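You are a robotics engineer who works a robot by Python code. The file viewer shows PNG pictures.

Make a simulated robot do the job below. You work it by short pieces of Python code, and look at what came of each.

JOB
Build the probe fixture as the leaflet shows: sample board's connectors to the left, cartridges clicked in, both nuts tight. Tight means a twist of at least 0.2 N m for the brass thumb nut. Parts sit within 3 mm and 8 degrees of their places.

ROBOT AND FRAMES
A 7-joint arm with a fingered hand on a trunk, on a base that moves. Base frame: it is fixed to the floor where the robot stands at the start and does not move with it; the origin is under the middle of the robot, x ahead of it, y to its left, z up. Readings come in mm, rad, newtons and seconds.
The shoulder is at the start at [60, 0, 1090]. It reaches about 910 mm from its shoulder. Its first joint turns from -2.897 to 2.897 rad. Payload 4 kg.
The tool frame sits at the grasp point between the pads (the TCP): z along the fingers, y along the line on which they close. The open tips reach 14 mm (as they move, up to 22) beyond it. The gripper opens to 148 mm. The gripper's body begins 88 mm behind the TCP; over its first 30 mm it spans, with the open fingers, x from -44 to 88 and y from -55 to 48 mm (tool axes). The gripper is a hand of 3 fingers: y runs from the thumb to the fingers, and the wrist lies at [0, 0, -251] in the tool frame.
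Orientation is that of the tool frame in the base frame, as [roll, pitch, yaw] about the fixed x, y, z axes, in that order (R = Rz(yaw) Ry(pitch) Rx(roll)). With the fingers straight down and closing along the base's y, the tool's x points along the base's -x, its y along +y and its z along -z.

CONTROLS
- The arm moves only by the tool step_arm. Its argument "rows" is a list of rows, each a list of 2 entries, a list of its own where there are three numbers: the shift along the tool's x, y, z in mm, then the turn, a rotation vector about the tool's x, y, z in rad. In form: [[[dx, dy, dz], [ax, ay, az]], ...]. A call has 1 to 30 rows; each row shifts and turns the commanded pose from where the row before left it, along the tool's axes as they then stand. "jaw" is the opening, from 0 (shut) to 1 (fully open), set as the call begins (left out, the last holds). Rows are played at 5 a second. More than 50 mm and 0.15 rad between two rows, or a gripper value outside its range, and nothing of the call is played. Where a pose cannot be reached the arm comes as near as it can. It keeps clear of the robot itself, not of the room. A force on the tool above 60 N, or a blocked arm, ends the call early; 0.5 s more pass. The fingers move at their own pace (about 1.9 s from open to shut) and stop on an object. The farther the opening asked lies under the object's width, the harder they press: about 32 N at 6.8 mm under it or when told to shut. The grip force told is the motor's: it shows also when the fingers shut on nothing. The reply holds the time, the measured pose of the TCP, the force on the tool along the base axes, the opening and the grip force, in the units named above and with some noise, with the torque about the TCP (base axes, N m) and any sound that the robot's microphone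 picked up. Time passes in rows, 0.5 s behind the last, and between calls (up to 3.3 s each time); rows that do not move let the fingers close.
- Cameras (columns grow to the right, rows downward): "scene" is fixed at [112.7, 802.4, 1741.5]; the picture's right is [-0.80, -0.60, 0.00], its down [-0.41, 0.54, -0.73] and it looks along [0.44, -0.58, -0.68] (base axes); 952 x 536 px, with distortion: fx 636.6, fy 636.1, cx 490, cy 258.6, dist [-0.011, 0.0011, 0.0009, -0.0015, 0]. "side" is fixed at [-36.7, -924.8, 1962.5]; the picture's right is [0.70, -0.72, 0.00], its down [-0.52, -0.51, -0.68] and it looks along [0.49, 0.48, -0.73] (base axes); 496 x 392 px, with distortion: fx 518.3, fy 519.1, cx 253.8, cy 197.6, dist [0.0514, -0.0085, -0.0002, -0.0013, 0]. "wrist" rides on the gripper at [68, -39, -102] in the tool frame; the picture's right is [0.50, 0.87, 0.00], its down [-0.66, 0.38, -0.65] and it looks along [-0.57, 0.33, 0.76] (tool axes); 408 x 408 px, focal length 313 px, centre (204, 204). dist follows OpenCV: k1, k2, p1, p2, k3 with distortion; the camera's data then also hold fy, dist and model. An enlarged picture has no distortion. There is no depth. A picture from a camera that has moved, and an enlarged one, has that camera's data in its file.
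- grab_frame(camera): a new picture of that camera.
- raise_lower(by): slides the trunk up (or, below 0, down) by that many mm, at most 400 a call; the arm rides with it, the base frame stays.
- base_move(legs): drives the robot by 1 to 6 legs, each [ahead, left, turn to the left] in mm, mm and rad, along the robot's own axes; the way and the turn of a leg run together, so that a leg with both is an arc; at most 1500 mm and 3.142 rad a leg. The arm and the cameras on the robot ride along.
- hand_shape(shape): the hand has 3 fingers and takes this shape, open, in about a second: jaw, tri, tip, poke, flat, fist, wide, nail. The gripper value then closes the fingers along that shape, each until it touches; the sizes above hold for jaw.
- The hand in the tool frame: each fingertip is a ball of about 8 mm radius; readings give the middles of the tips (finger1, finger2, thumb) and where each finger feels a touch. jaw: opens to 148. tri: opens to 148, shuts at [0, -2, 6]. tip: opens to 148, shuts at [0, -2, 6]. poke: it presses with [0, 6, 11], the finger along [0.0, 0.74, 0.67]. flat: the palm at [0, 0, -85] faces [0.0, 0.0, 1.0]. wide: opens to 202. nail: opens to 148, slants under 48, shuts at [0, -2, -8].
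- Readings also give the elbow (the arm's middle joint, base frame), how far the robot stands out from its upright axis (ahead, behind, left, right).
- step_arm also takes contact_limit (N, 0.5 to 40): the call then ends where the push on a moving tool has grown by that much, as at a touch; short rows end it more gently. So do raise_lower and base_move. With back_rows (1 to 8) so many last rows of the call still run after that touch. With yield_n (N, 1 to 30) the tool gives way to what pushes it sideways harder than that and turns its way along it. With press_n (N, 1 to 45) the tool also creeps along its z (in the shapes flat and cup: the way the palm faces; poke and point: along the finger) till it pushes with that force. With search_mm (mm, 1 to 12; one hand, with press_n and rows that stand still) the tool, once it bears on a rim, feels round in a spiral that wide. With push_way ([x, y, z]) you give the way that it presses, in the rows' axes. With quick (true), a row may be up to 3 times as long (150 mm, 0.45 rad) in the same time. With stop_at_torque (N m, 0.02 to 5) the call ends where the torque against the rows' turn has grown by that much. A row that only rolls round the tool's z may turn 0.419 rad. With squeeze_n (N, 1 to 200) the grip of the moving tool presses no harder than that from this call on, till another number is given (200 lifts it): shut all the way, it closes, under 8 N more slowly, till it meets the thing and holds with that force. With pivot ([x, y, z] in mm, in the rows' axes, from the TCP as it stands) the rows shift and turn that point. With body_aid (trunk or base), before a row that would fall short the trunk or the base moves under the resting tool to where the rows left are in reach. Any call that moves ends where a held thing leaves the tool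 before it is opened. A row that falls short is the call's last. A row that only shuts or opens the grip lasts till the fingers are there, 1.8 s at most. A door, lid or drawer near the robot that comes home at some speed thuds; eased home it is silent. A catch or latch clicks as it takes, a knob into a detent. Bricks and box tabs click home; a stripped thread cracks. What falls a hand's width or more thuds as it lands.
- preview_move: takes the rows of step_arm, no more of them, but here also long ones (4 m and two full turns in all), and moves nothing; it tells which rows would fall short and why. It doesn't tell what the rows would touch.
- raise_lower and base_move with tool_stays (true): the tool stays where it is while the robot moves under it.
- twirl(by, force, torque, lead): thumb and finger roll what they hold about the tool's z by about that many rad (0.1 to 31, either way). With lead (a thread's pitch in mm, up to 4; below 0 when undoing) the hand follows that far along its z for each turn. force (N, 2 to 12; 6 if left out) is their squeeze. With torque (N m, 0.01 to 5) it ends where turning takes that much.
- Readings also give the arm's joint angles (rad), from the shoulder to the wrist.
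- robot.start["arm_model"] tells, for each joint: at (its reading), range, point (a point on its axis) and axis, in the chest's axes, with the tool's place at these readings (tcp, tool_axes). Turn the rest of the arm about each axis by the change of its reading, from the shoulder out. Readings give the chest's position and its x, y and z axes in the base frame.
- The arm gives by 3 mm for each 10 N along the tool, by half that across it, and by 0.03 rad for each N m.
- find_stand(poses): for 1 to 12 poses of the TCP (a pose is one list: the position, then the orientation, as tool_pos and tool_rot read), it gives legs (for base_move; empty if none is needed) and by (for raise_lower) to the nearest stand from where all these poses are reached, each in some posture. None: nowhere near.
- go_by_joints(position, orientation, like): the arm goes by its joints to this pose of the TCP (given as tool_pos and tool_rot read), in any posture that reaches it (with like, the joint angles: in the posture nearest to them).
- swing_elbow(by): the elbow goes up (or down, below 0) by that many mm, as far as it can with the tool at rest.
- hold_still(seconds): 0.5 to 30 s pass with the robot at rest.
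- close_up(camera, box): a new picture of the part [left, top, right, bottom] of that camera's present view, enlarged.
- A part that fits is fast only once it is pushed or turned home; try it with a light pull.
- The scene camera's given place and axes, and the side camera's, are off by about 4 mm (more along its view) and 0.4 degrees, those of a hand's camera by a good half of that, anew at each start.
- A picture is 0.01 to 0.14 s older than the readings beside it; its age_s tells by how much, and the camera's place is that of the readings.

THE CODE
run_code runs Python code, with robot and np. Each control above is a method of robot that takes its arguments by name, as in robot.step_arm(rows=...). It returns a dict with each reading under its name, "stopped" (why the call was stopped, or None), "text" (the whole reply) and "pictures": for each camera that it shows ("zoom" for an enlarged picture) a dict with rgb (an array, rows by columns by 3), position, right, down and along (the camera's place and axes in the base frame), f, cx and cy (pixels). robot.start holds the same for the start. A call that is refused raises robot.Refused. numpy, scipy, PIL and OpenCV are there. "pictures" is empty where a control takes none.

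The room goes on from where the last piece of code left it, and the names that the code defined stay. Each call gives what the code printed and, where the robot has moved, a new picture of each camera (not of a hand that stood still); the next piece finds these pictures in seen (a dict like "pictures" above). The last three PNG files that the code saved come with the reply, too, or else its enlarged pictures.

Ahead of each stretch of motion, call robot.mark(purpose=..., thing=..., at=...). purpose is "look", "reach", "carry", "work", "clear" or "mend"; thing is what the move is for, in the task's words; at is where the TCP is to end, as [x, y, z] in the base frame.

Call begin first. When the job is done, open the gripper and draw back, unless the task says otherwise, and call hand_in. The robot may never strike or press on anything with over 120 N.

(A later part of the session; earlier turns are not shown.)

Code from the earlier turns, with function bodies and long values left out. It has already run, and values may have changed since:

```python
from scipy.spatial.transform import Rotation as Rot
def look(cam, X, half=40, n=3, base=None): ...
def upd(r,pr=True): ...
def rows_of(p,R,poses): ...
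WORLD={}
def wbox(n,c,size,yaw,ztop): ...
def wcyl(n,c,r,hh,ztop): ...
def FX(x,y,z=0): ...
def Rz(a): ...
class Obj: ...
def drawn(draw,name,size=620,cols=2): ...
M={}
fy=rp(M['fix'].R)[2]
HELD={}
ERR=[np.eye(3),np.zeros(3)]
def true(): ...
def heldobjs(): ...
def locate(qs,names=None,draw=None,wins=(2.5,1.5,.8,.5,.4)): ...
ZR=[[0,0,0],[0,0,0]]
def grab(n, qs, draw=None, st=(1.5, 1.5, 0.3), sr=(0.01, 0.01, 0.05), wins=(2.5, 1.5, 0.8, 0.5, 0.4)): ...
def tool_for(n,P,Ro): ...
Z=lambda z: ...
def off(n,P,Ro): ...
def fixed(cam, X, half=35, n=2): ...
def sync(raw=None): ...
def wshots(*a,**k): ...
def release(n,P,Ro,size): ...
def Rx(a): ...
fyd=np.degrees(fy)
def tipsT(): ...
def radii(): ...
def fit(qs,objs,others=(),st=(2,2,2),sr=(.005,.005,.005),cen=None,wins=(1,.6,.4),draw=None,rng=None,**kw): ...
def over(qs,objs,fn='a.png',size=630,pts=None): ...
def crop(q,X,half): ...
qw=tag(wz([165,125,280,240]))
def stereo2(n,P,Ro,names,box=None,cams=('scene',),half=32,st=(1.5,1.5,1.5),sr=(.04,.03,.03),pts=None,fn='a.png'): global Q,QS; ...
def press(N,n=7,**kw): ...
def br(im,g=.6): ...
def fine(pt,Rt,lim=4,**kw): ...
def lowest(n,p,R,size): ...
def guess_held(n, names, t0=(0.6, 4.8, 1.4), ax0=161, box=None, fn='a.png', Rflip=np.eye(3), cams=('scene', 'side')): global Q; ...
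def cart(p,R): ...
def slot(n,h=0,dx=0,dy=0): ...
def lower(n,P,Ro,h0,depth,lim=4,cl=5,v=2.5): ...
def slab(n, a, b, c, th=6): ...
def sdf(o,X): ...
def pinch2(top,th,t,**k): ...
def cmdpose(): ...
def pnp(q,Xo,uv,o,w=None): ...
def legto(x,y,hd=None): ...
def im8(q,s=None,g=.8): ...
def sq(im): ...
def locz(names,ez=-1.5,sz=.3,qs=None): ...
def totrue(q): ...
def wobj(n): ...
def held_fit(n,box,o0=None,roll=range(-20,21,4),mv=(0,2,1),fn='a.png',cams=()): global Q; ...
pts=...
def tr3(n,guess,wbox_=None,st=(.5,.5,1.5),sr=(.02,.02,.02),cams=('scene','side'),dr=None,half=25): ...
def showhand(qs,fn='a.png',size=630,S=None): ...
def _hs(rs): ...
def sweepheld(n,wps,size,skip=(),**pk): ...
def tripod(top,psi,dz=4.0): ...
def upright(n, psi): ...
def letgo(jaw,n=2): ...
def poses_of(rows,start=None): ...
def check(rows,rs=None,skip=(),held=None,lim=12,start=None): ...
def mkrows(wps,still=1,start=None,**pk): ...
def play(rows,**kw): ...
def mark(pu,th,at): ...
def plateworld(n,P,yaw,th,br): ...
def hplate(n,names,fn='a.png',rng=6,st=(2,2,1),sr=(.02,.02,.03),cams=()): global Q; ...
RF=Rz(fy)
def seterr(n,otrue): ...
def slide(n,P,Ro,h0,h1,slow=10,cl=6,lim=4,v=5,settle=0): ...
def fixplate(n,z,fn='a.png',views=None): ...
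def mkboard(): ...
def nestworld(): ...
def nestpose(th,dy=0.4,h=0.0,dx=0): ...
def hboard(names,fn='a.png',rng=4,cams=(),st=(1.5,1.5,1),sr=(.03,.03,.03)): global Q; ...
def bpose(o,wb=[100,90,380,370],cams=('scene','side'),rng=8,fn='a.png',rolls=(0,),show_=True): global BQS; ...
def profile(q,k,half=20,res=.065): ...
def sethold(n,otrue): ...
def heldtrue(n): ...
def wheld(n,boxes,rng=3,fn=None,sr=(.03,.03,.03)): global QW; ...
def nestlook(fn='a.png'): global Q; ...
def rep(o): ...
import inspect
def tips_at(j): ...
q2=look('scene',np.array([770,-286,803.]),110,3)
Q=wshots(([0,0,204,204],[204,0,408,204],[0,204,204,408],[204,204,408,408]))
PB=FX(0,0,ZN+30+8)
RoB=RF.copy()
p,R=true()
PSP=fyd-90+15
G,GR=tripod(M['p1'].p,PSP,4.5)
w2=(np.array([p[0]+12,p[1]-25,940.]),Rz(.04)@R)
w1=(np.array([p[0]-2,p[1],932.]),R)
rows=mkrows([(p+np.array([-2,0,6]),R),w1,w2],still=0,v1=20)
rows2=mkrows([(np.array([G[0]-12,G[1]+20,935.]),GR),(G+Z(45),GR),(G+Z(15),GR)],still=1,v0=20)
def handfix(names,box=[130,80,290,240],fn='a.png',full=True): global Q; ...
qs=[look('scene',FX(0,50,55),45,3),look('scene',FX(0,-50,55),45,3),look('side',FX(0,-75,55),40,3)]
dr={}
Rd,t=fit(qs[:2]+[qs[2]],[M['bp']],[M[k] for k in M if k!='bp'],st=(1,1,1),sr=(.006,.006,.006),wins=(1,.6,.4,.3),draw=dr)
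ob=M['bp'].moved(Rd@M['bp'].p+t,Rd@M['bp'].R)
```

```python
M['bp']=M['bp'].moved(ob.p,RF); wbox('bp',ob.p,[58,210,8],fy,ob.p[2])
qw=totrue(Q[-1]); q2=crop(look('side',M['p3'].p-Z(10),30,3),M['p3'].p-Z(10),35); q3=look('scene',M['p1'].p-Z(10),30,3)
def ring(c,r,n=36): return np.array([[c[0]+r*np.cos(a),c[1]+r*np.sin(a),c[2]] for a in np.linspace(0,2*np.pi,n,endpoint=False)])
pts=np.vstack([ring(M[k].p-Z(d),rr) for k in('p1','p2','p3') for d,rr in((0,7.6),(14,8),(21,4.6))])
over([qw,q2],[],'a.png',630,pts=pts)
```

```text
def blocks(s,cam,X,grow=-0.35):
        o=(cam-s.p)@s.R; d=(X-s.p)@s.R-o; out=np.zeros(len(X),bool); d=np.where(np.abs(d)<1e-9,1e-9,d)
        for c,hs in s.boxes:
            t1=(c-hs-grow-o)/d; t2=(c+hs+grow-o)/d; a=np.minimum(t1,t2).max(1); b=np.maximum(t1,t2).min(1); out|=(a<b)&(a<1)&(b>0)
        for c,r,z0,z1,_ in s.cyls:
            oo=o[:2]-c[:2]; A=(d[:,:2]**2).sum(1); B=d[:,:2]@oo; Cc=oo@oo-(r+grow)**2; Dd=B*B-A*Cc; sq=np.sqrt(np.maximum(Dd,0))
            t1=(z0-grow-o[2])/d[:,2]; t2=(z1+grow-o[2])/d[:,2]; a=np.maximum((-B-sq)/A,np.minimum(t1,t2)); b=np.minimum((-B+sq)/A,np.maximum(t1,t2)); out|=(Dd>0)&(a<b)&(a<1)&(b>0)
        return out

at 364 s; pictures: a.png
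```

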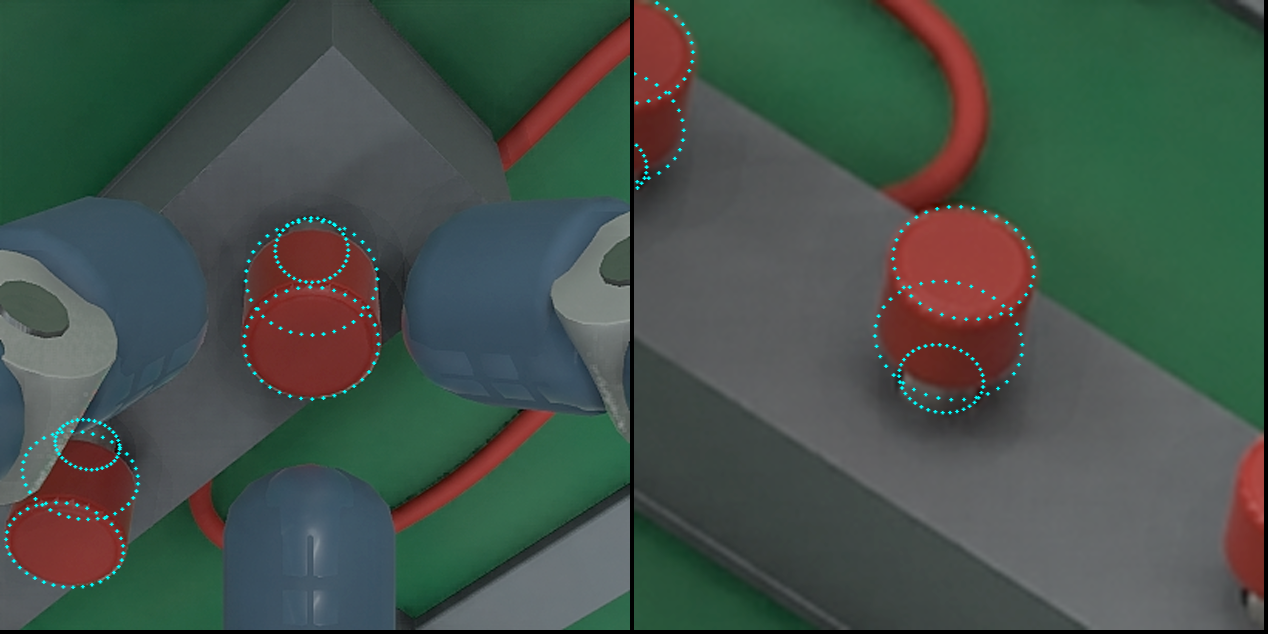

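```python
def probe_model(p):
    o=Obj(np.array(p,float),np.eye(3)); o.cyl([0,0],8,-12,-1,top=False,bot=False); o.circ+= [(np.array([0,0,-.5]),7.6),(np.array([0,0,-12.2]),7.7)]; return o
for k in('p1','p2','p3','p4'): M[k]=probe_model(M[k].p)
def pickdown(G,GR,sq=7,cl=5):
    p,R=true(); h=p[2]-G[2]
    poses=[(G+Z(h*.6),GR),(G+Z(h*.25),GR),(G,GR)]
    r=upd(robot.step_arm(rows=rows_of(p,R,poses),contact_limit=cl))
    if r['stopped']: return r
    return upd(robot.step_arm(rows=[ZR]*3,jaw=0,squeeze_n=sq))
G,GR=tripod(M['p1'].p,PSP,4.8)
r=pickdown(G,GR)
Q=wshots(([135,100,285,250],)); sethold('p1',M['p1'])
qs=[Q[-1],crop(fixed('scene',M['p1'].p-Z(8),30,3),ERR[0].T@(M['p1'].p-Z(8)-ERR[1]),30)]
grab('p1',qs[:1],None,st=(1.5,1.5,.7),sr=(.02,.02,.001),wins=(1.5,1,.6,.4,.3)); over(qs,[heldobjs()['p1']],'a.png')
```

```text
t 365.2 stop None pos [712.5, -412.0, 850.2] rot [-3.139, -0.003, 1.9] F [-0.5, -0.3, -0.2] T [-0.01, 0.0, -0.01] w 26.7 g 0.0
    {'fingertips': [[17.8, 11.1, 6.5], [-17.4, 11.2, 5.8], [-0.5, -20.9, 5.5]], 'joint angles': [-1.663, -0.984, -2.145, 1.763, -0.988, 0.991, 0.049], "joints allow a turn about the tool's z of": [3.142, -3.142]}
t 366.6 stop None pos [712.5, -412.1, 850.2] rot [-3.139, -0.003, 1.9] F [-0.1, 0.0, -0.4] T [-0.01, 0.0, 0.01] w 14.2 g 7.4
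    {'mean force': [-0.18, 0.0, 0.36], 'fingertips': [[12.1, 7.0, 5.1], [-10.8, 6.3, 6.1], [-0.4, -13.6, 5.3]], 'touch': [[6.8, 3.9, 4.5], [-5.6, 3.3, 5.6], [0.4, -8.0, 4.8]], 'joint angles': [-1.663, -0.984, -2.145, 1.763, -0.988, 0.991, 0.049], "joints allow a turn about the tool's z of": [3.142, -3.142]}
 (pose moved since reply by [-0.44 -0.67  1.67] )
 coarse [-1.61  2.14  3.21] 3.45 fit dt [-0.22 -0.2   0.28] dr(deg) [ 0.21  0.65 -0.  ] sd [0.23 0.2  0.39] [0.8  0.76 0.06] [(35, 37)]
 held p1 [ 1.75 -0.59 -1.28] [-179.87   -0.43  108.78] world [ 710.82 -410.45  853.25] [0.21 0.65 0.  ]
at 367 s; pictures: scene, wrist, side, a.png
```

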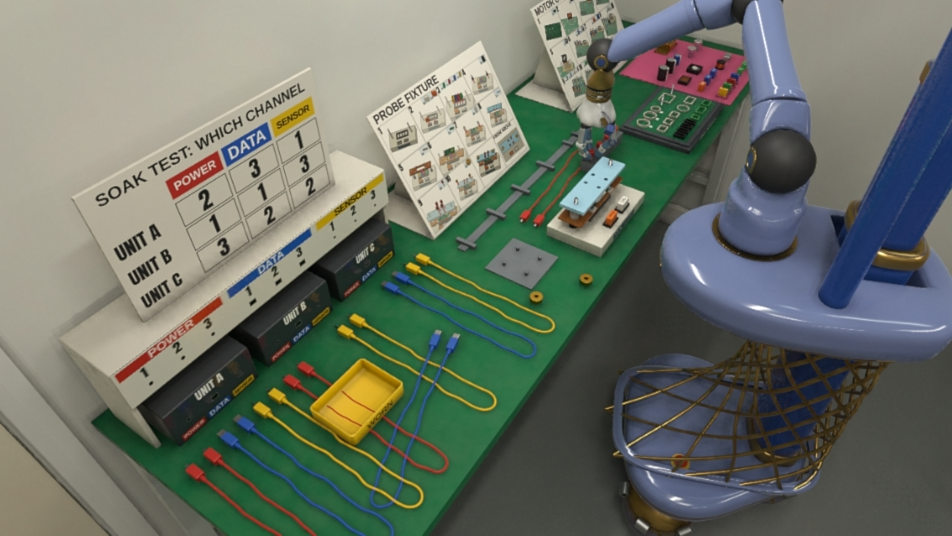

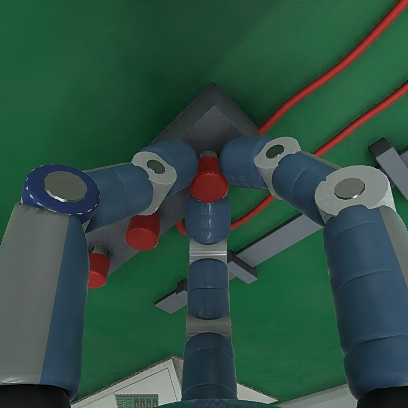

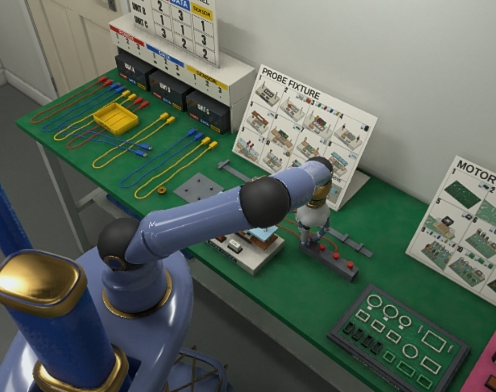

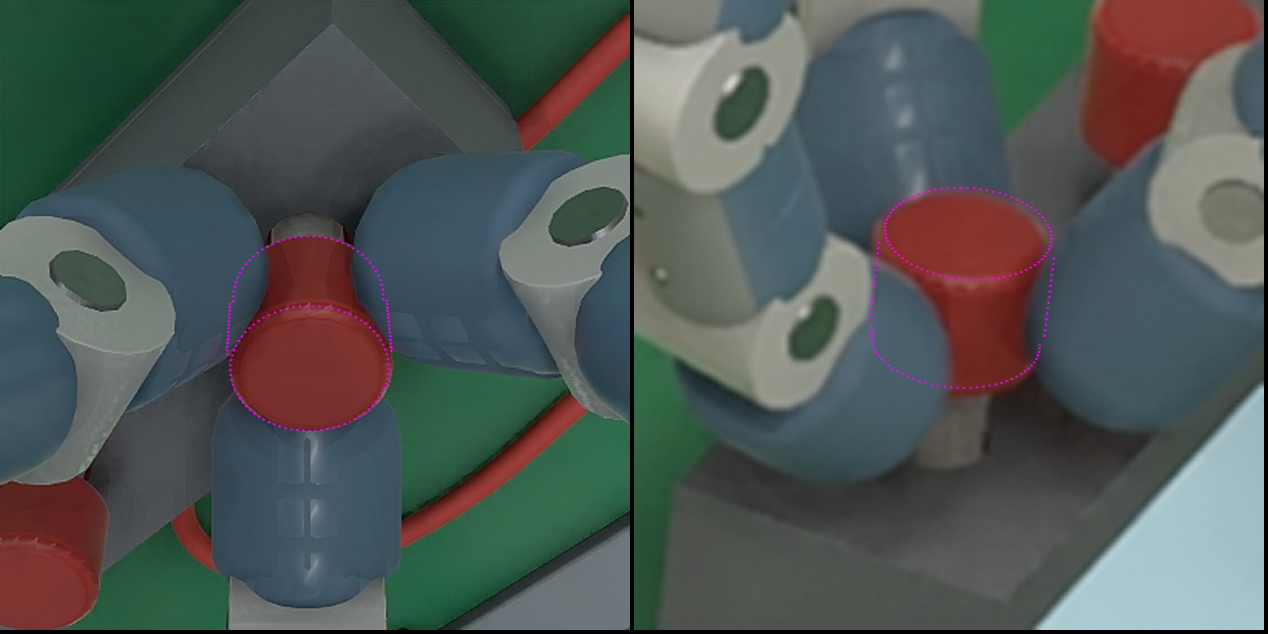

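```python
p,R=true(); HELD['p1']=(np.array([0.3,0,1.2]),R.T@np.eye(3))
del WORLD['p1']
HO={'C':(16,-28),'A':(16,8),'D':(-16,-28),'B':(-16,8)}
def seat(k): return M['bp'].p+RF@np.array([*HO[k],0])+Z(13)
PP=seat('C'); Ro=upright('p1',PSP)
pt,Rt=tool_for('p1',PP+Z(45),Ro)
wps=[(p+Z(45),R),(np.array([p[0]-15,p[1]+25,pt[2]+10]),Rt),(pt+Z(10)+np.array([15,-15,0]),Rt),(pt,Rt)]
rows=mkrows(wps,still=1,vmax=35,blend=15); ok,c=check(rows,held=('p1',(8,8,50)),skip=('holder','table'))
for a,b in poses_of(rows,None)[:14]: print((a-p).round(1))
```

```text
11 rows; hand {} held {'bp': 8.0} 
[0.  0.  4.6]
[0.  0.  9.3]
[ 0.   0.  13.4]
[ 0.   0.  17.5]
[ 0.   0.  21.5]
[ 0.   0.  25.6]
[ 0.   0.  29.7]
[-0.5  0.8 34. ]
[-1.   1.6 38.3]
[-1.5  2.5 42.6]
[-2.   3.3 46.9]
[-2.5  4.1 51.2]
[-2.9  4.9 55.5]
[-3.4  5.7 59.8]
at 367 s; pictures: scene, wrist, side
```

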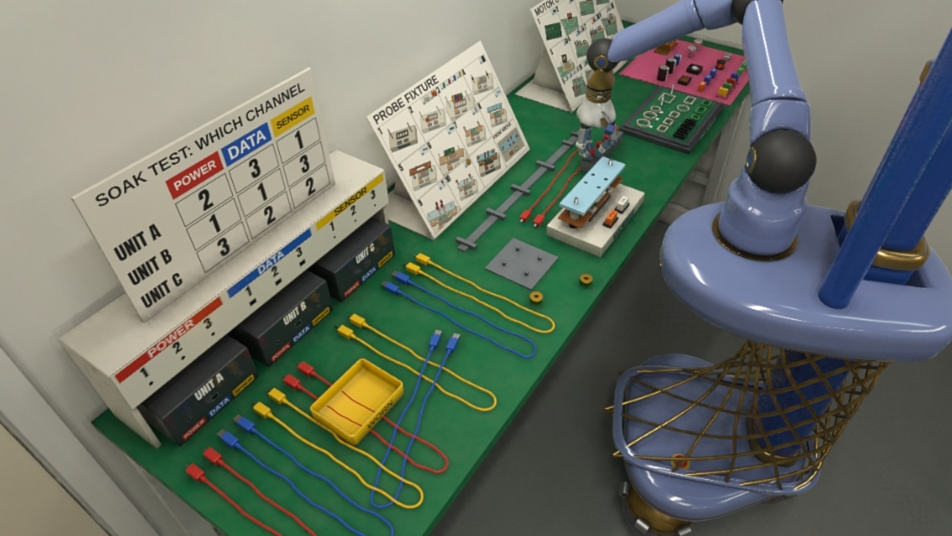

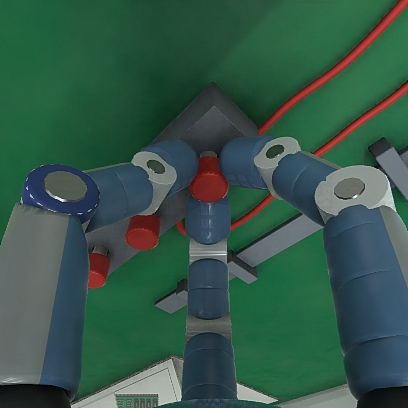

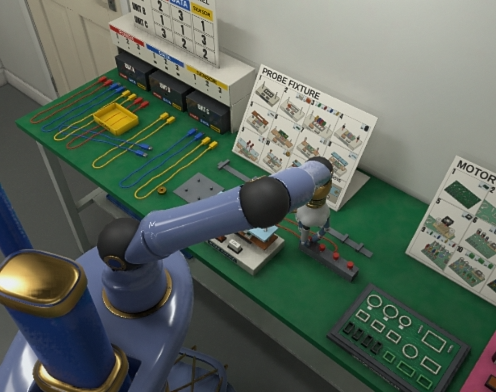

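```python
def carry_probe(n,k,h=45,pr=True):
    global PP,Ro
    PP=seat(k); Ro=upright(n,PSP); p,R=true()
    pt,Rt=tool_for(n,PP+Z(h),Ro)
    u=(pt-p)*[1,1,0]; u/=np.linalg.norm(u)
    wps=[(p+Z(60),R),(np.array([p[0],p[1],pt[2]+12])+35*u,Rt),(pt+Z(12)-20*u,Rt),(pt,Rt)]
    rows=mkrows(wps,still=1,vmax=35,blend=18); ok,c=check(rows,held=(n,(8,8,50)),skip=('holder','table'))
    assert ok
    mark('carry','red probe',tool_for(n,PP+Z(4),Ro)[0])
    return play(rows)
r=carry_probe('p1','C')
Q=wshots(([0,0,204,204],[204,0,408,204],[0,204,204,408],[204,204,408,408],[135,70,285,220])); locate(Q,['bp','fix','prog','cal'],wins=(1.5,1,.6,.4))
o=heldobjs()['p1']; X=ERR[0]@o.p+ERR[1]-Z(28)
QS=[Q[-1]]+[crop(fixed(c,X,30,3),o.p-Z(28),40) for c in('scene','side')]
ax=np.array([o.p+o.R@[0,0,-d] for d in range(0,56,5)])
over(QS,[o],'a.png',630,pts=ax); off('p1',PP,Ro)
```

```text
11 rows; hand {} held {'bp': 8.0} 
t 369.1 stop None pos [634.7, -276.7, 952.5] rot [3.141, -0.004, 1.893] F [-0.8, 0.2, -0.4] T [0.01, -0.01, -0.03] w 13.9 g 7.1
    {'fingertips': [[12.1, 7.0, 5.1], [-10.8, 6.3, 6.1], [-0.4, -13.6, 5.3]], 'touch': [[6.4, 4.1, 5.9], [-5.2, 4.0, 6.3], [0.2, -8.2, 5.5]], 'joint angles': [-1.6, -0.621, -1.852, 2.117, -0.737, 0.974, 0.288], "joints allow a turn about the tool's z of": [3.142, -3.665]}
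 (pose moved since reply by [ 0.13 -0.67 -1.  ] )
 coarse [-0.54 -0.54 -0.54] 4.16 fit dt [ 0.08 -0.32 -0.26] dr(deg) [ 0.1   0.03 -0.05] sd [0.11 0.14 0.16] [0.13 0.07 0.06] [(122, 126), (62, 63), (54, 56)]
 true [ 635.29 -276.51  952.3 ] tilt(deg) [-0.    0.19] yaw -71.53
 part minus target (fixture axes) [ 1.07 -0.92 45.53] rot [ 0.1  -0.23 -0.11]
at 369 s; pictures: scene, wrist, side, a.png
```

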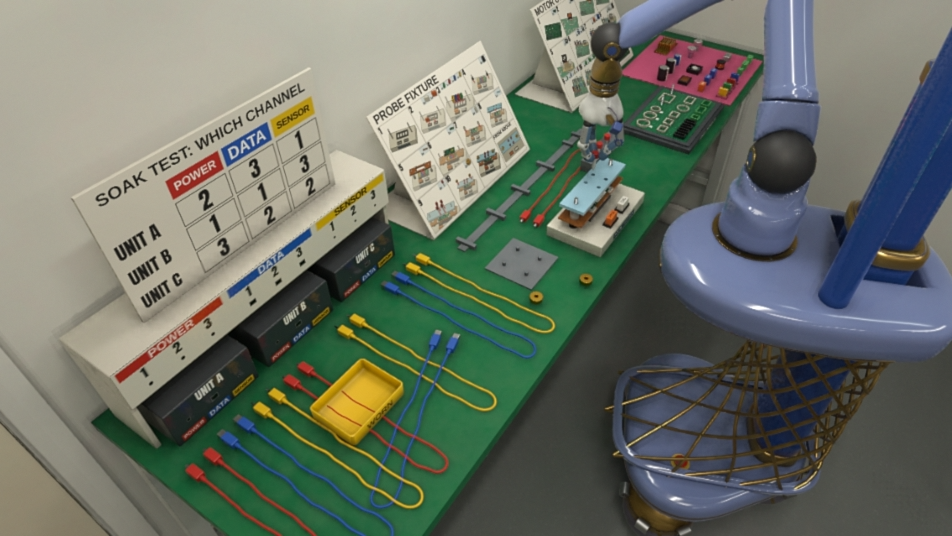

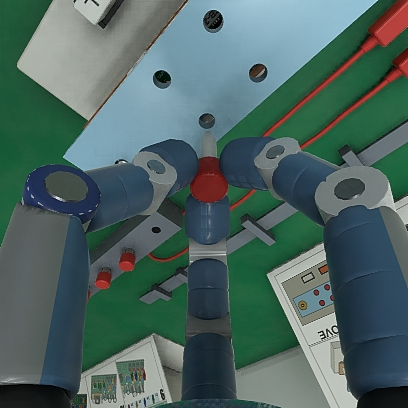

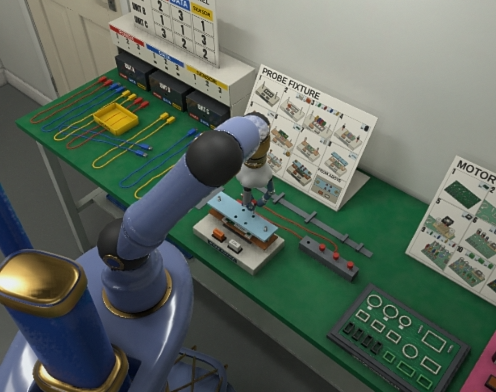

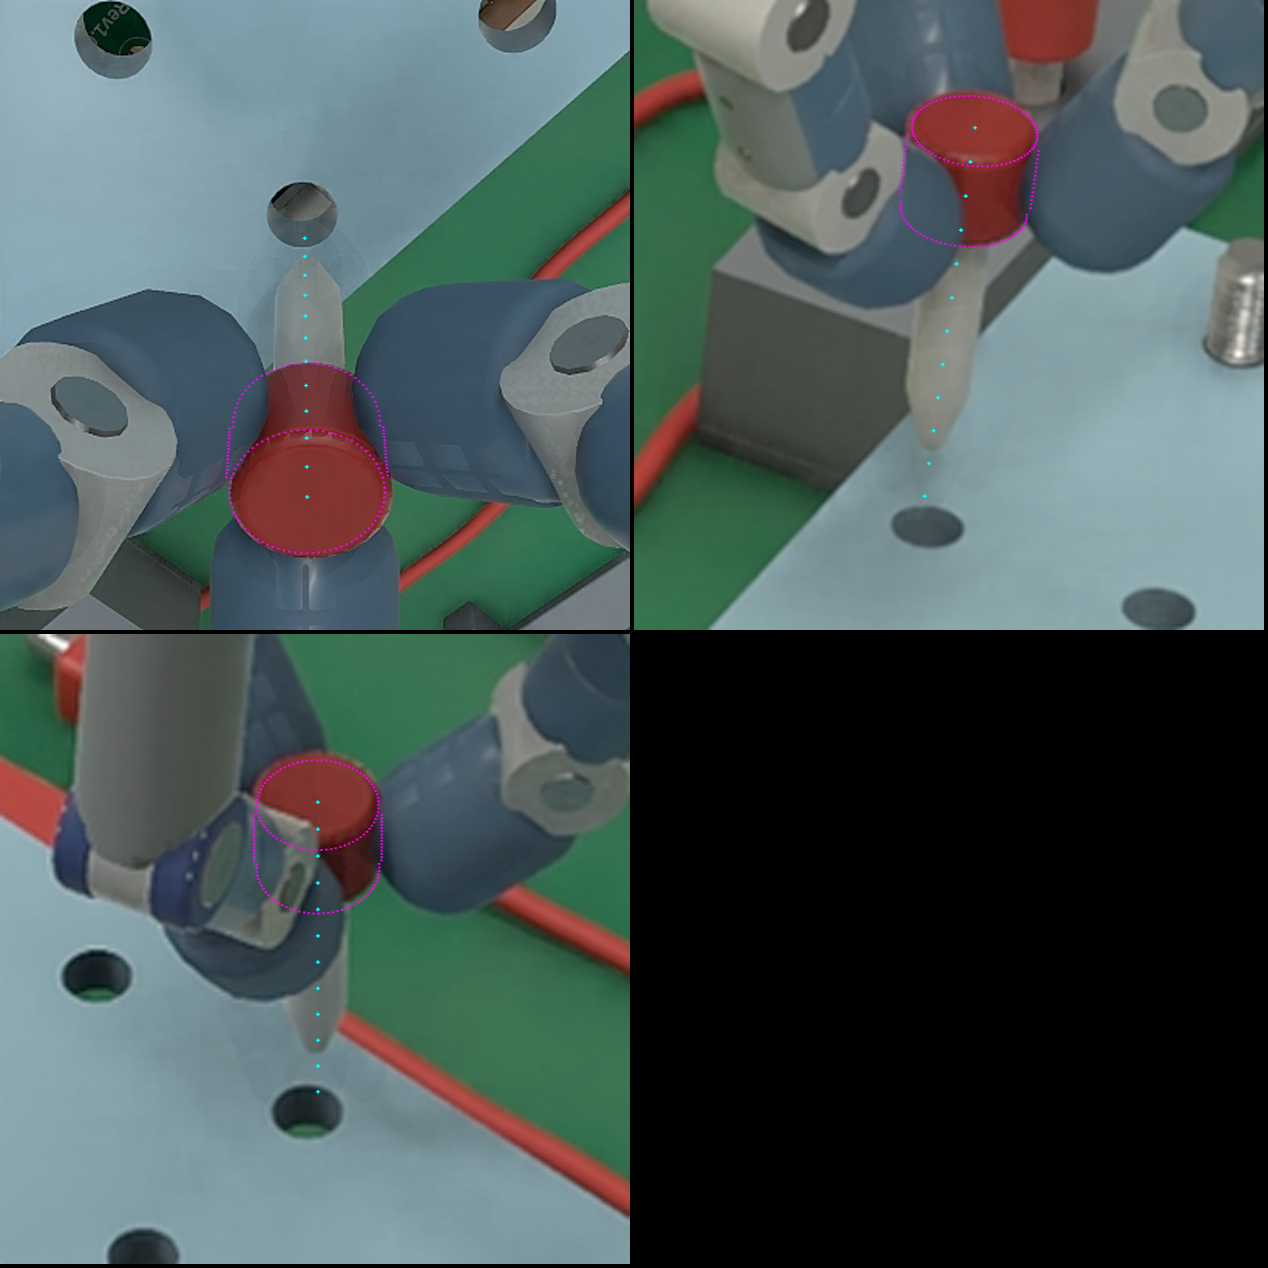

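```python
def probe_model(p,R=np.eye(3)):
    o=Obj(np.array(p,float),R); o.cyl([0,0],8,-12,-1,top=False,bot=False); o.circ+= [(np.array([0,0,-.5]),7.75),(np.array([0,0,-12.3]),7.7)]
    o.cyl([0,0],4,-38,-13,top=False,bot=False); return o
for k in('p1','p2','p3','p4'): M[k]=probe_model(M[k].p)
def probe_meas(n,fn='a.png',shots=True,names=('bp','fix','prog','cal')):
    global Q,QS
    if shots:
        Q=wshots(([0,0,204,204],[204,0,408,204],[0,204,204,408],[204,204,408,408],[135,70,285,220])); locate(Q,list(names),wins=(1.5,1,.6,.4))
        o=heldobjs()[n]; X=ERR[0]@o.p+ERR[1]-Z(28)
        QS=[Q[-1]]+[crop(fixed(c,X,30,3),o.p-Z(28),40) for c in('scene','side')]
    grab(n,QS,None,st=(1,1,1),sr=(.025,.025,.001),wins=(1,.6,.4,.3)); o=heldobjs()[n]
    ax=np.array([o.p+o.R@[0,0,-d] for d in (40,43.5,47)])
    ims=over(QS,[o],fn,420,pts=ax); off(n,PP,Ro)
    ot=o.moved(ERR[0]@o.p+ERR[1],ERR[0]@o.R); print(' tip minus hole',(ot.p+ot.R@[0,0,-47]-(PP-Z(13)))@RF)
    print(' lowest finger above plate',(true()[0]+tipsT()@true()[1].T)[:,2].min()-11.3-M['bp'].p[2])
probe_meas('p1',shots=False)
```

```text
coarse [0.   0.71 0.71] 3.47 fit dt [ 0.01 -0.08  0.06] dr(deg) [-0.37 -0.07 -0.  ] sd [0.1  0.08 0.12] [0.27 0.29 0.06] [(51, 53), (50, 53), (31, 32)]
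 held p1 [0.9  0.21 0.43] [179.55   0.29 108.78] world [ 635.2  -275.58  951.87] [-0.25 -0.29 -0.31]
 part minus target (fixture axes) [ 1.11 -0.29 46.3 ] rot [-0.27 -0.27 -0.11]
 tip minus hole [ 1.34 -0.51 12.3 ]
 lowest finger above plate 42.30231942704006
at 369 s; pictures: a.png
```

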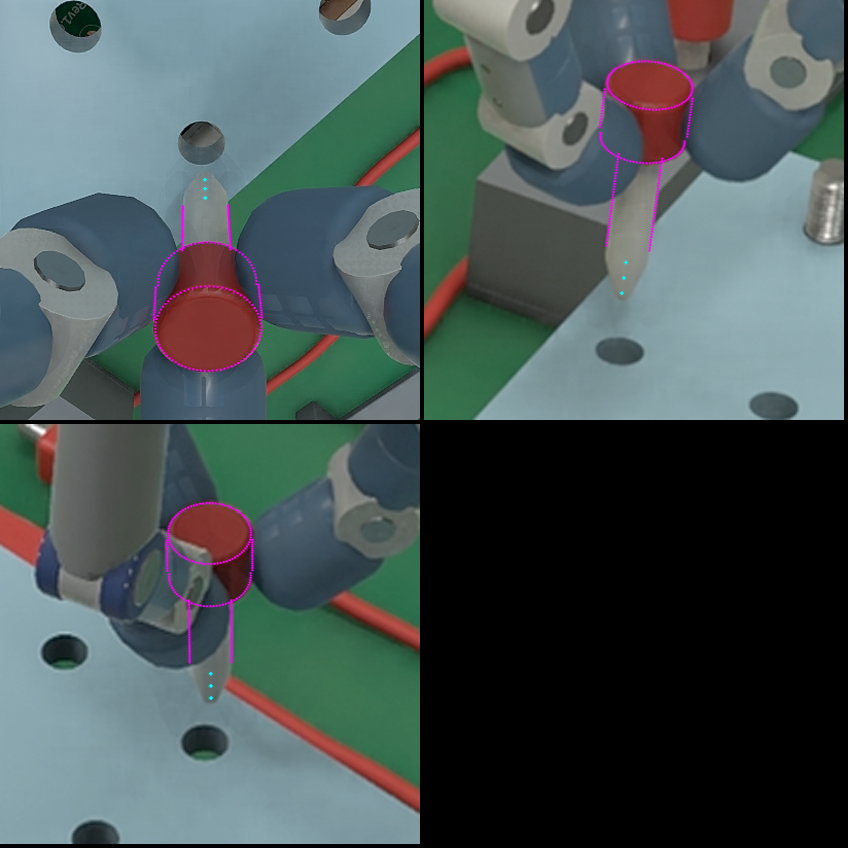

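```python
r=slide('p1',PP,Ro,41,4.8,slow=0,cl=4,v=5)
probe_meas('p1')
```

```text
t 371.3 stop None pos [634.1, -275.4, 909.5] rot [-3.137, -0.013, 1.892] F [-0.4, -1.5, -0.4] T [0.0, 0.01, 0.03] w 13.9 g 6.6
    {'fingertips': [[12.1, 7.0, 5.1], [-10.8, 6.3, 6.1], [-0.4, -13.6, 5.3]], 'touch': [[7.5, 4.3, 4.8], [-5.6, 4.3, 6.3], [0.0, -8.0, 5.2]], 'joint angles': [-1.682, -0.688, -1.967, 2.15, -0.833, 0.89, 0.354], "joints allow a turn about the tool's z of": [2.967, -3.665]}
 (pose moved since reply by [ 0.19 -0.55  1.44] )
 coarse [-0.   -0.    0.54] 3.82 fit dt [-0.06 -0.03 -0.12] dr(deg) [ 0.03 -0.12 -0.05] sd [0.05 0.05 0.1 ] [0.07 0.05 0.05] [(122, 135), (43, 43), (36, 36), (40, 40)]
 true [ 634.35 -275.92  910.53] tilt(deg) [-0.38  0.63] yaw -71.56
 coarse [0. 0. 0.] 3.61 fit dt [ 0.22 -0.03  0.03] dr(deg) [0.14 0.6  0.  ] sd [0.11 0.08 0.14] [0.71 0.71 0.06] [(34, 36), (33, 33), (26, 27)]
 held p1 [0.8  0.41 0.39] [179.69  -0.31 108.79] world [ 634.48 -275.03  910.14] [ 0.31  0.7  -0.34]
 part minus target (fixture axes) [0.43 0.31 4.57] rot [ 0.36  0.67 -0.14]
 tip minus hole [ -0.12   0.61 -29.42]
 lowest finger above plate 0.40609500940729504
at 371 s; pictures: scene, wrist, side, a.png
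```

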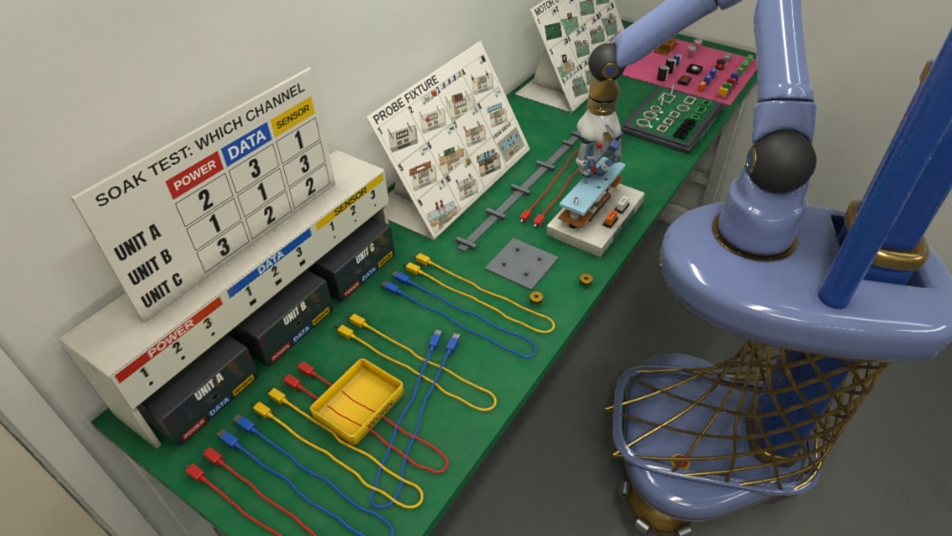

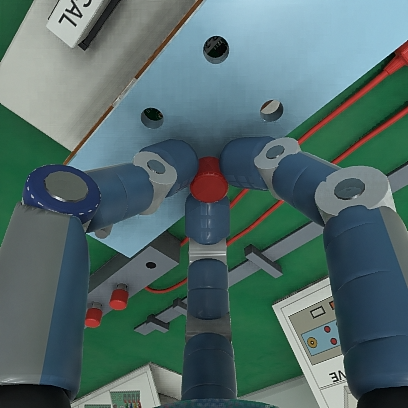

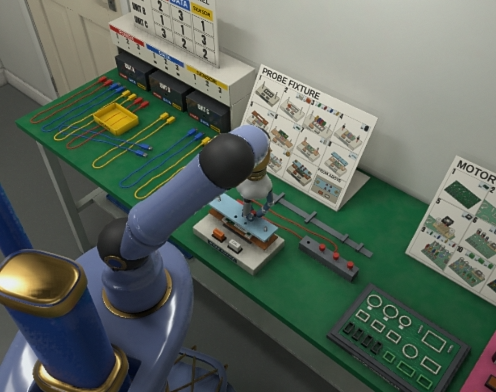

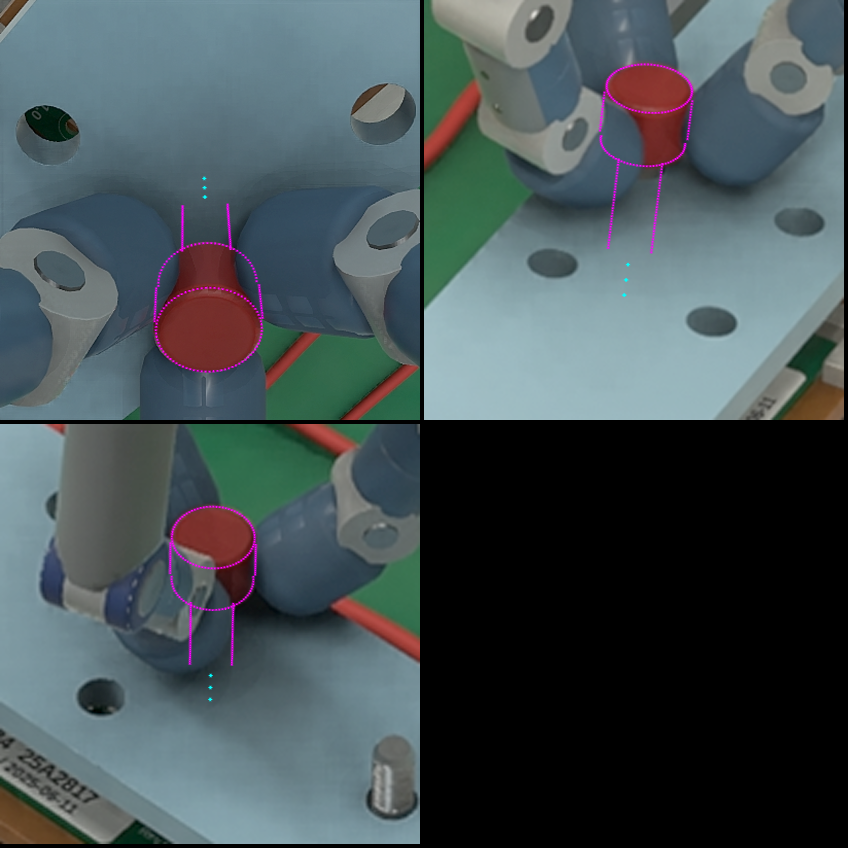

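```python
def drop_probe(n,jaw=0.16):
    mark('clear','red probe',true()[0]+Z(35))
    letgo(jaw,1)
    M[n]=probe_model(PP); HELD.pop(n); wcyl(n,PP,8,13,PP[2])
def to_probe(n,dz=4.3):
    global G,GR
    sync(); p,R=true(); G,GR=tripod(M[n].p,PSP,dz)
    u=(G-p)*[1,1,0]; u/=np.linalg.norm(u)
    wps=[(np.array([p[0],p[1],938.]),R),(np.array([G[0],G[1],935.])-35*u,GR),(G+Z(45),GR),(G+Z(15),GR)]
    rows=mkrows(wps,still=1,blend=14); ok,c=check(rows,skip=('bp',)); assert ok and c>1.5
    mark('reach','red probe',G)
    r=play(rows)
    handfix([k for k in('p2','p3','p4') if M[k].p[2]<870 and k not in HELD]); print(true()[0]-G)
def seated(names,fn='b.png'):
    qs=[crop(look('scene',FX(0,-10,66),35,3),FX(0,-10,66),48),crop(look('side',FX(0,-10,66),35,3),FX(0,-10,66),48)]
    over(qs,[M[k] for k in names],fn,630); return qs
drop_probe('p1'); to_probe('p2'); qs=seated(['p1'])
```

```text
t 372.7 stop None pos [634.2, -275.3, 909.6] rot [-3.139, -0.013, 1.893] F [-0.4, 0.3, 0.2] T [0.0, 0.02, 0.0] w 23.6 g 0.0
    {'mean force': [-0.01, -0.11, 0.05], 'fingertips': [[16.5, 9.9, 5.5], [-17.2, 10.1, 5.7], [0.3, -18.8, 6.6]], 'joint angles': [-1.682, -0.688, -1.965, 2.15, -0.833, 0.89, 0.354], "joints allow a turn about the tool's z of": [2.967, -3.665]}
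 (pose moved since reply by [ 0.17 -0.53  1.47] )
11 rows; hand {'p1': (3.6, 'th'), 'p2': (7.9, 'f1')} held {} 
t 375.1 stop None pos [715.6, -455.3, 867.3] rot [-3.139, -0.001, 1.894] F [-0.8, 0.3, 0.2] T [-0.03, 0.0, 0.02] w 24.1 g 0.1
    {'fingertips': [[16.5, 9.9, 5.5], [-17.2, 10.1, 5.7], [-0.2, -19.9, 6.0]], 'joint angles': [-1.613, -0.991, -2.14, 1.677, -0.955, 1.045, -0.073], "joints allow a turn about the tool's z of": [3.316, -2.967]}
 (pose moved since reply by [ 0.37  0.71 -0.93] )
 coarse [-0.    1.07 -0.  ] 3.36 fit dt [-0.41  0.05  0.45] dr(deg) [0.24 0.07 0.21] sd [0.15 0.1  0.27] [0.12 0.19 0.07] [(32, 32), (28, 28), (103, 107), (96, 97)]
 true [ 716.38 -455.71  865.92] tilt(deg) [-0.16 -0.24] yaw -71.58
[ 0.93  1.54 14.67]
at 375 s; pictures: scene, wrist, side, a.png, b.png
```

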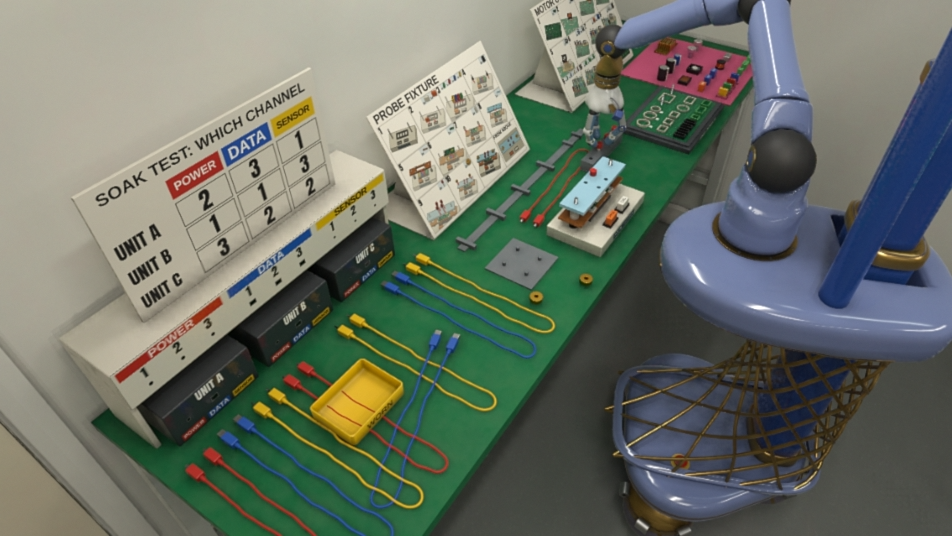

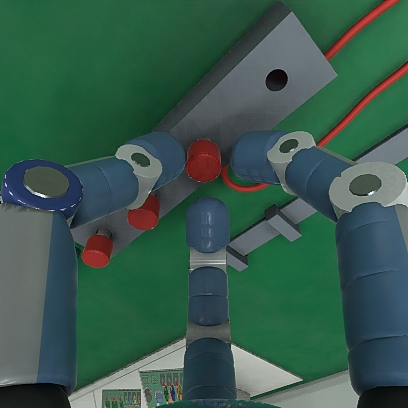

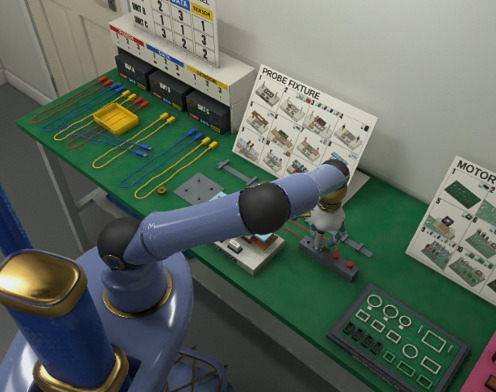

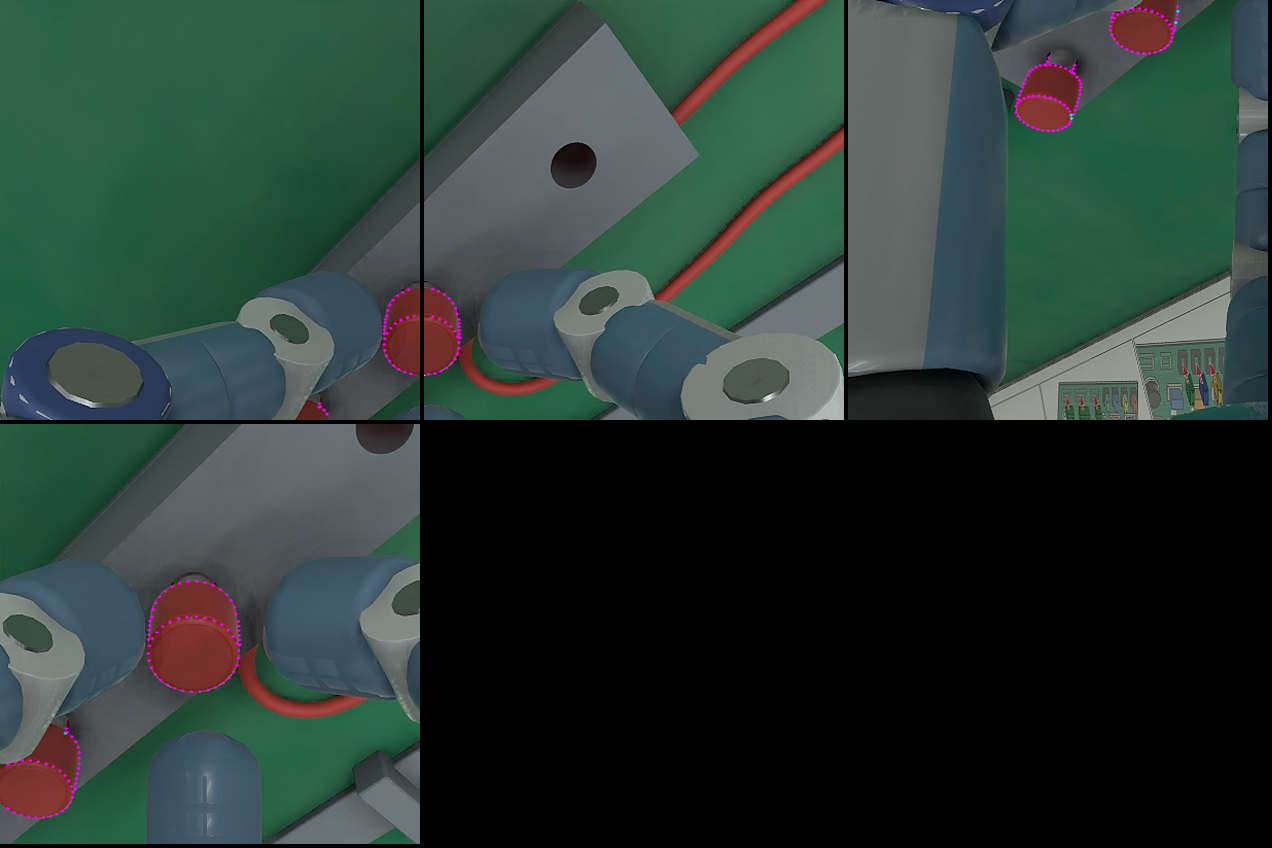

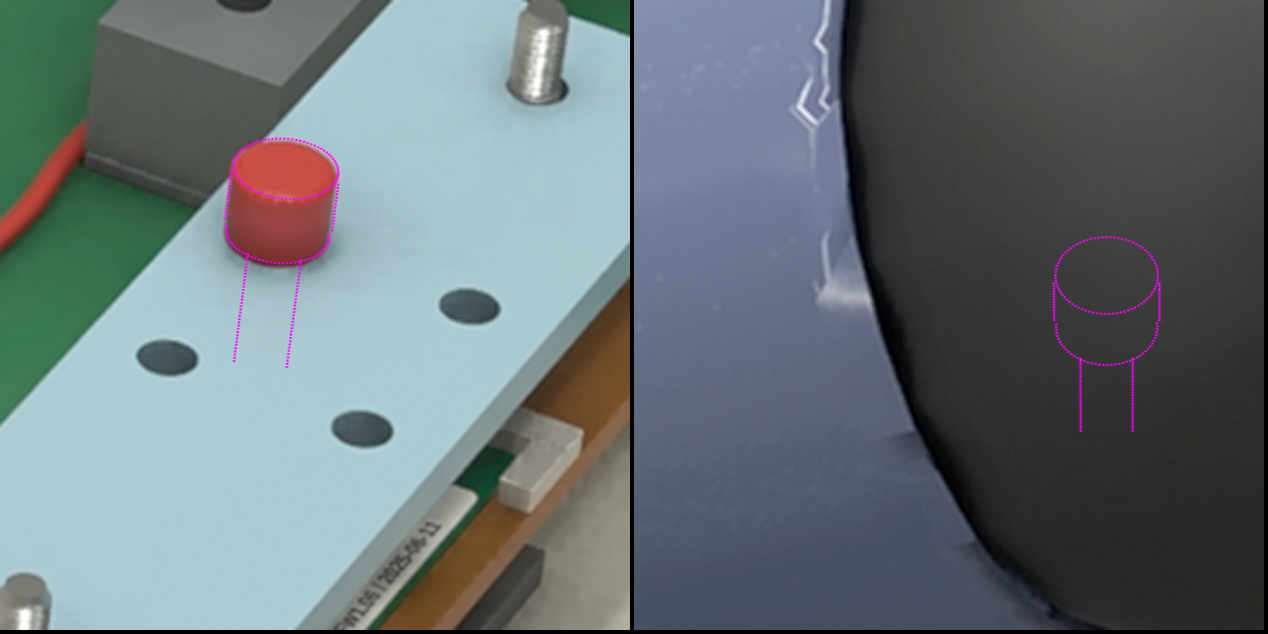

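```python
def take_probe(n):
    r=pickdown(G,GR); assert not r['stopped'] and 10<r['gripper_width']<17
    sync(); p,R=true(); c=tipsT().mean(0); HELD[n]=(np.array([c[0]+.3,c[1]+.1,1.2]),R.T@np.eye(3)); del WORLD[n]
take_probe('p2'); r=carry_probe('p2','A',h=43); probe_meas('p2')
```

```text
t 376.1 stop None pos [714.0, -457.9, 851.3] rot [3.137, -0.003, 1.903] F [0.8, 0.3, 0.4] T [0.02, -0.02, 0.0] w 24.1 g 0.0
    {'fingertips': [[16.5, 9.9, 5.5], [-17.2, 10.1, 5.7], [-0.2, -19.9, 6.0]], 'joint angles': [-1.609, -1.016, -2.157, 1.686, -0.979, 1.012, -0.075], "joints allow a turn about the tool's z of": [3.316, -2.967]}
t 377.5 stop None pos [714.2, -457.8, 851.6] rot [3.136, -0.003, 1.903] F [0.8, 0.0, 0.6] T [0.0, -0.05, 0.0] w 14.7 g 7.4
    {'mean force': [0.36, -0.15, 0.21], 'fingertips': [[11.8, 7.5, 4.9], [-10.6, 6.2, 5.0], [0.2, -14.9, 5.6]], 'touch': [[6.5, 3.1, 4.6], [-5.5, 3.3, 6.0], [-0.1, -8.9, 5.0]], 'joint angles': [-1.609, -1.014, -2.155, 1.686, -0.979, 1.012, -0.075], "joints allow a turn about the tool's z of": [3.316, -2.967]}
 (pose moved since reply by [-0.23 -0.62 -0.28] )
13 rows; hand {} held {'p1': 4.4, 'bp': 6.0} 
t 380.4 stop None pos [632.5, -240.9, 950.9] rot [3.133, -0.002, 1.894] F [0.8, 0.6, 0.0] T [-0.03, 0.01, 0.02] w 14.6 g 7.0
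    {'fingertips': [[11.8, 7.5, 4.9], [-10.4, 6.4, 6.2], [0.2, -14.9, 5.6]], 'touch': [[6.3, 4.1, 4.6], [-6.1, 2.9, 5.8], [0.3, -8.3, 4.8]], 'joint angles': [-1.698, -0.59, -1.868, 2.136, -0.714, 0.942, 0.368], "joints allow a turn about the tool's z of": [2.967, -3.84]}
 (pose moved since reply by [0.37 0.96 2.28] )
 coarse [0.54 0.54 2.68] 3.78 fit dt [ 0.26 -0.36 -0.45] dr(deg) [0.09 0.07 0.08] sd [0.1  0.1  0.16] [0.08 0.06 0.05] [(255, 265), (28, 28), (13, 13), (46, 46)]
 true [ 632.07 -240.13  950.95] tilt(deg) [0.46 0.05] yaw -71.45
 coarse [-0.36  0.36  1.07] 3.34 fit dt [-0.1  -0.11  0.1 ] dr(deg) [-0.32 -0.77 -0.  ] sd [0.09 0.08 0.11] [0.32 0.33 0.06] [(55, 58), (55, 56), (37, 38)]
 held p2 [ 1.15 -0.65  0.03] [179.81   0.49 108.87] world [ 631.09 -239.24  950.91] [-0.14 -0.95 -0.32]
 part minus target (fixture axes) [-0.71  0.24 45.35] rot [-0.2  -0.94 -0.03]
 tip minus hole [ 0.06  0.08 11.35]
 lowest finger above plate 40.948411828117514
at 380 s; pictures: scene, wrist, side, a.png
```

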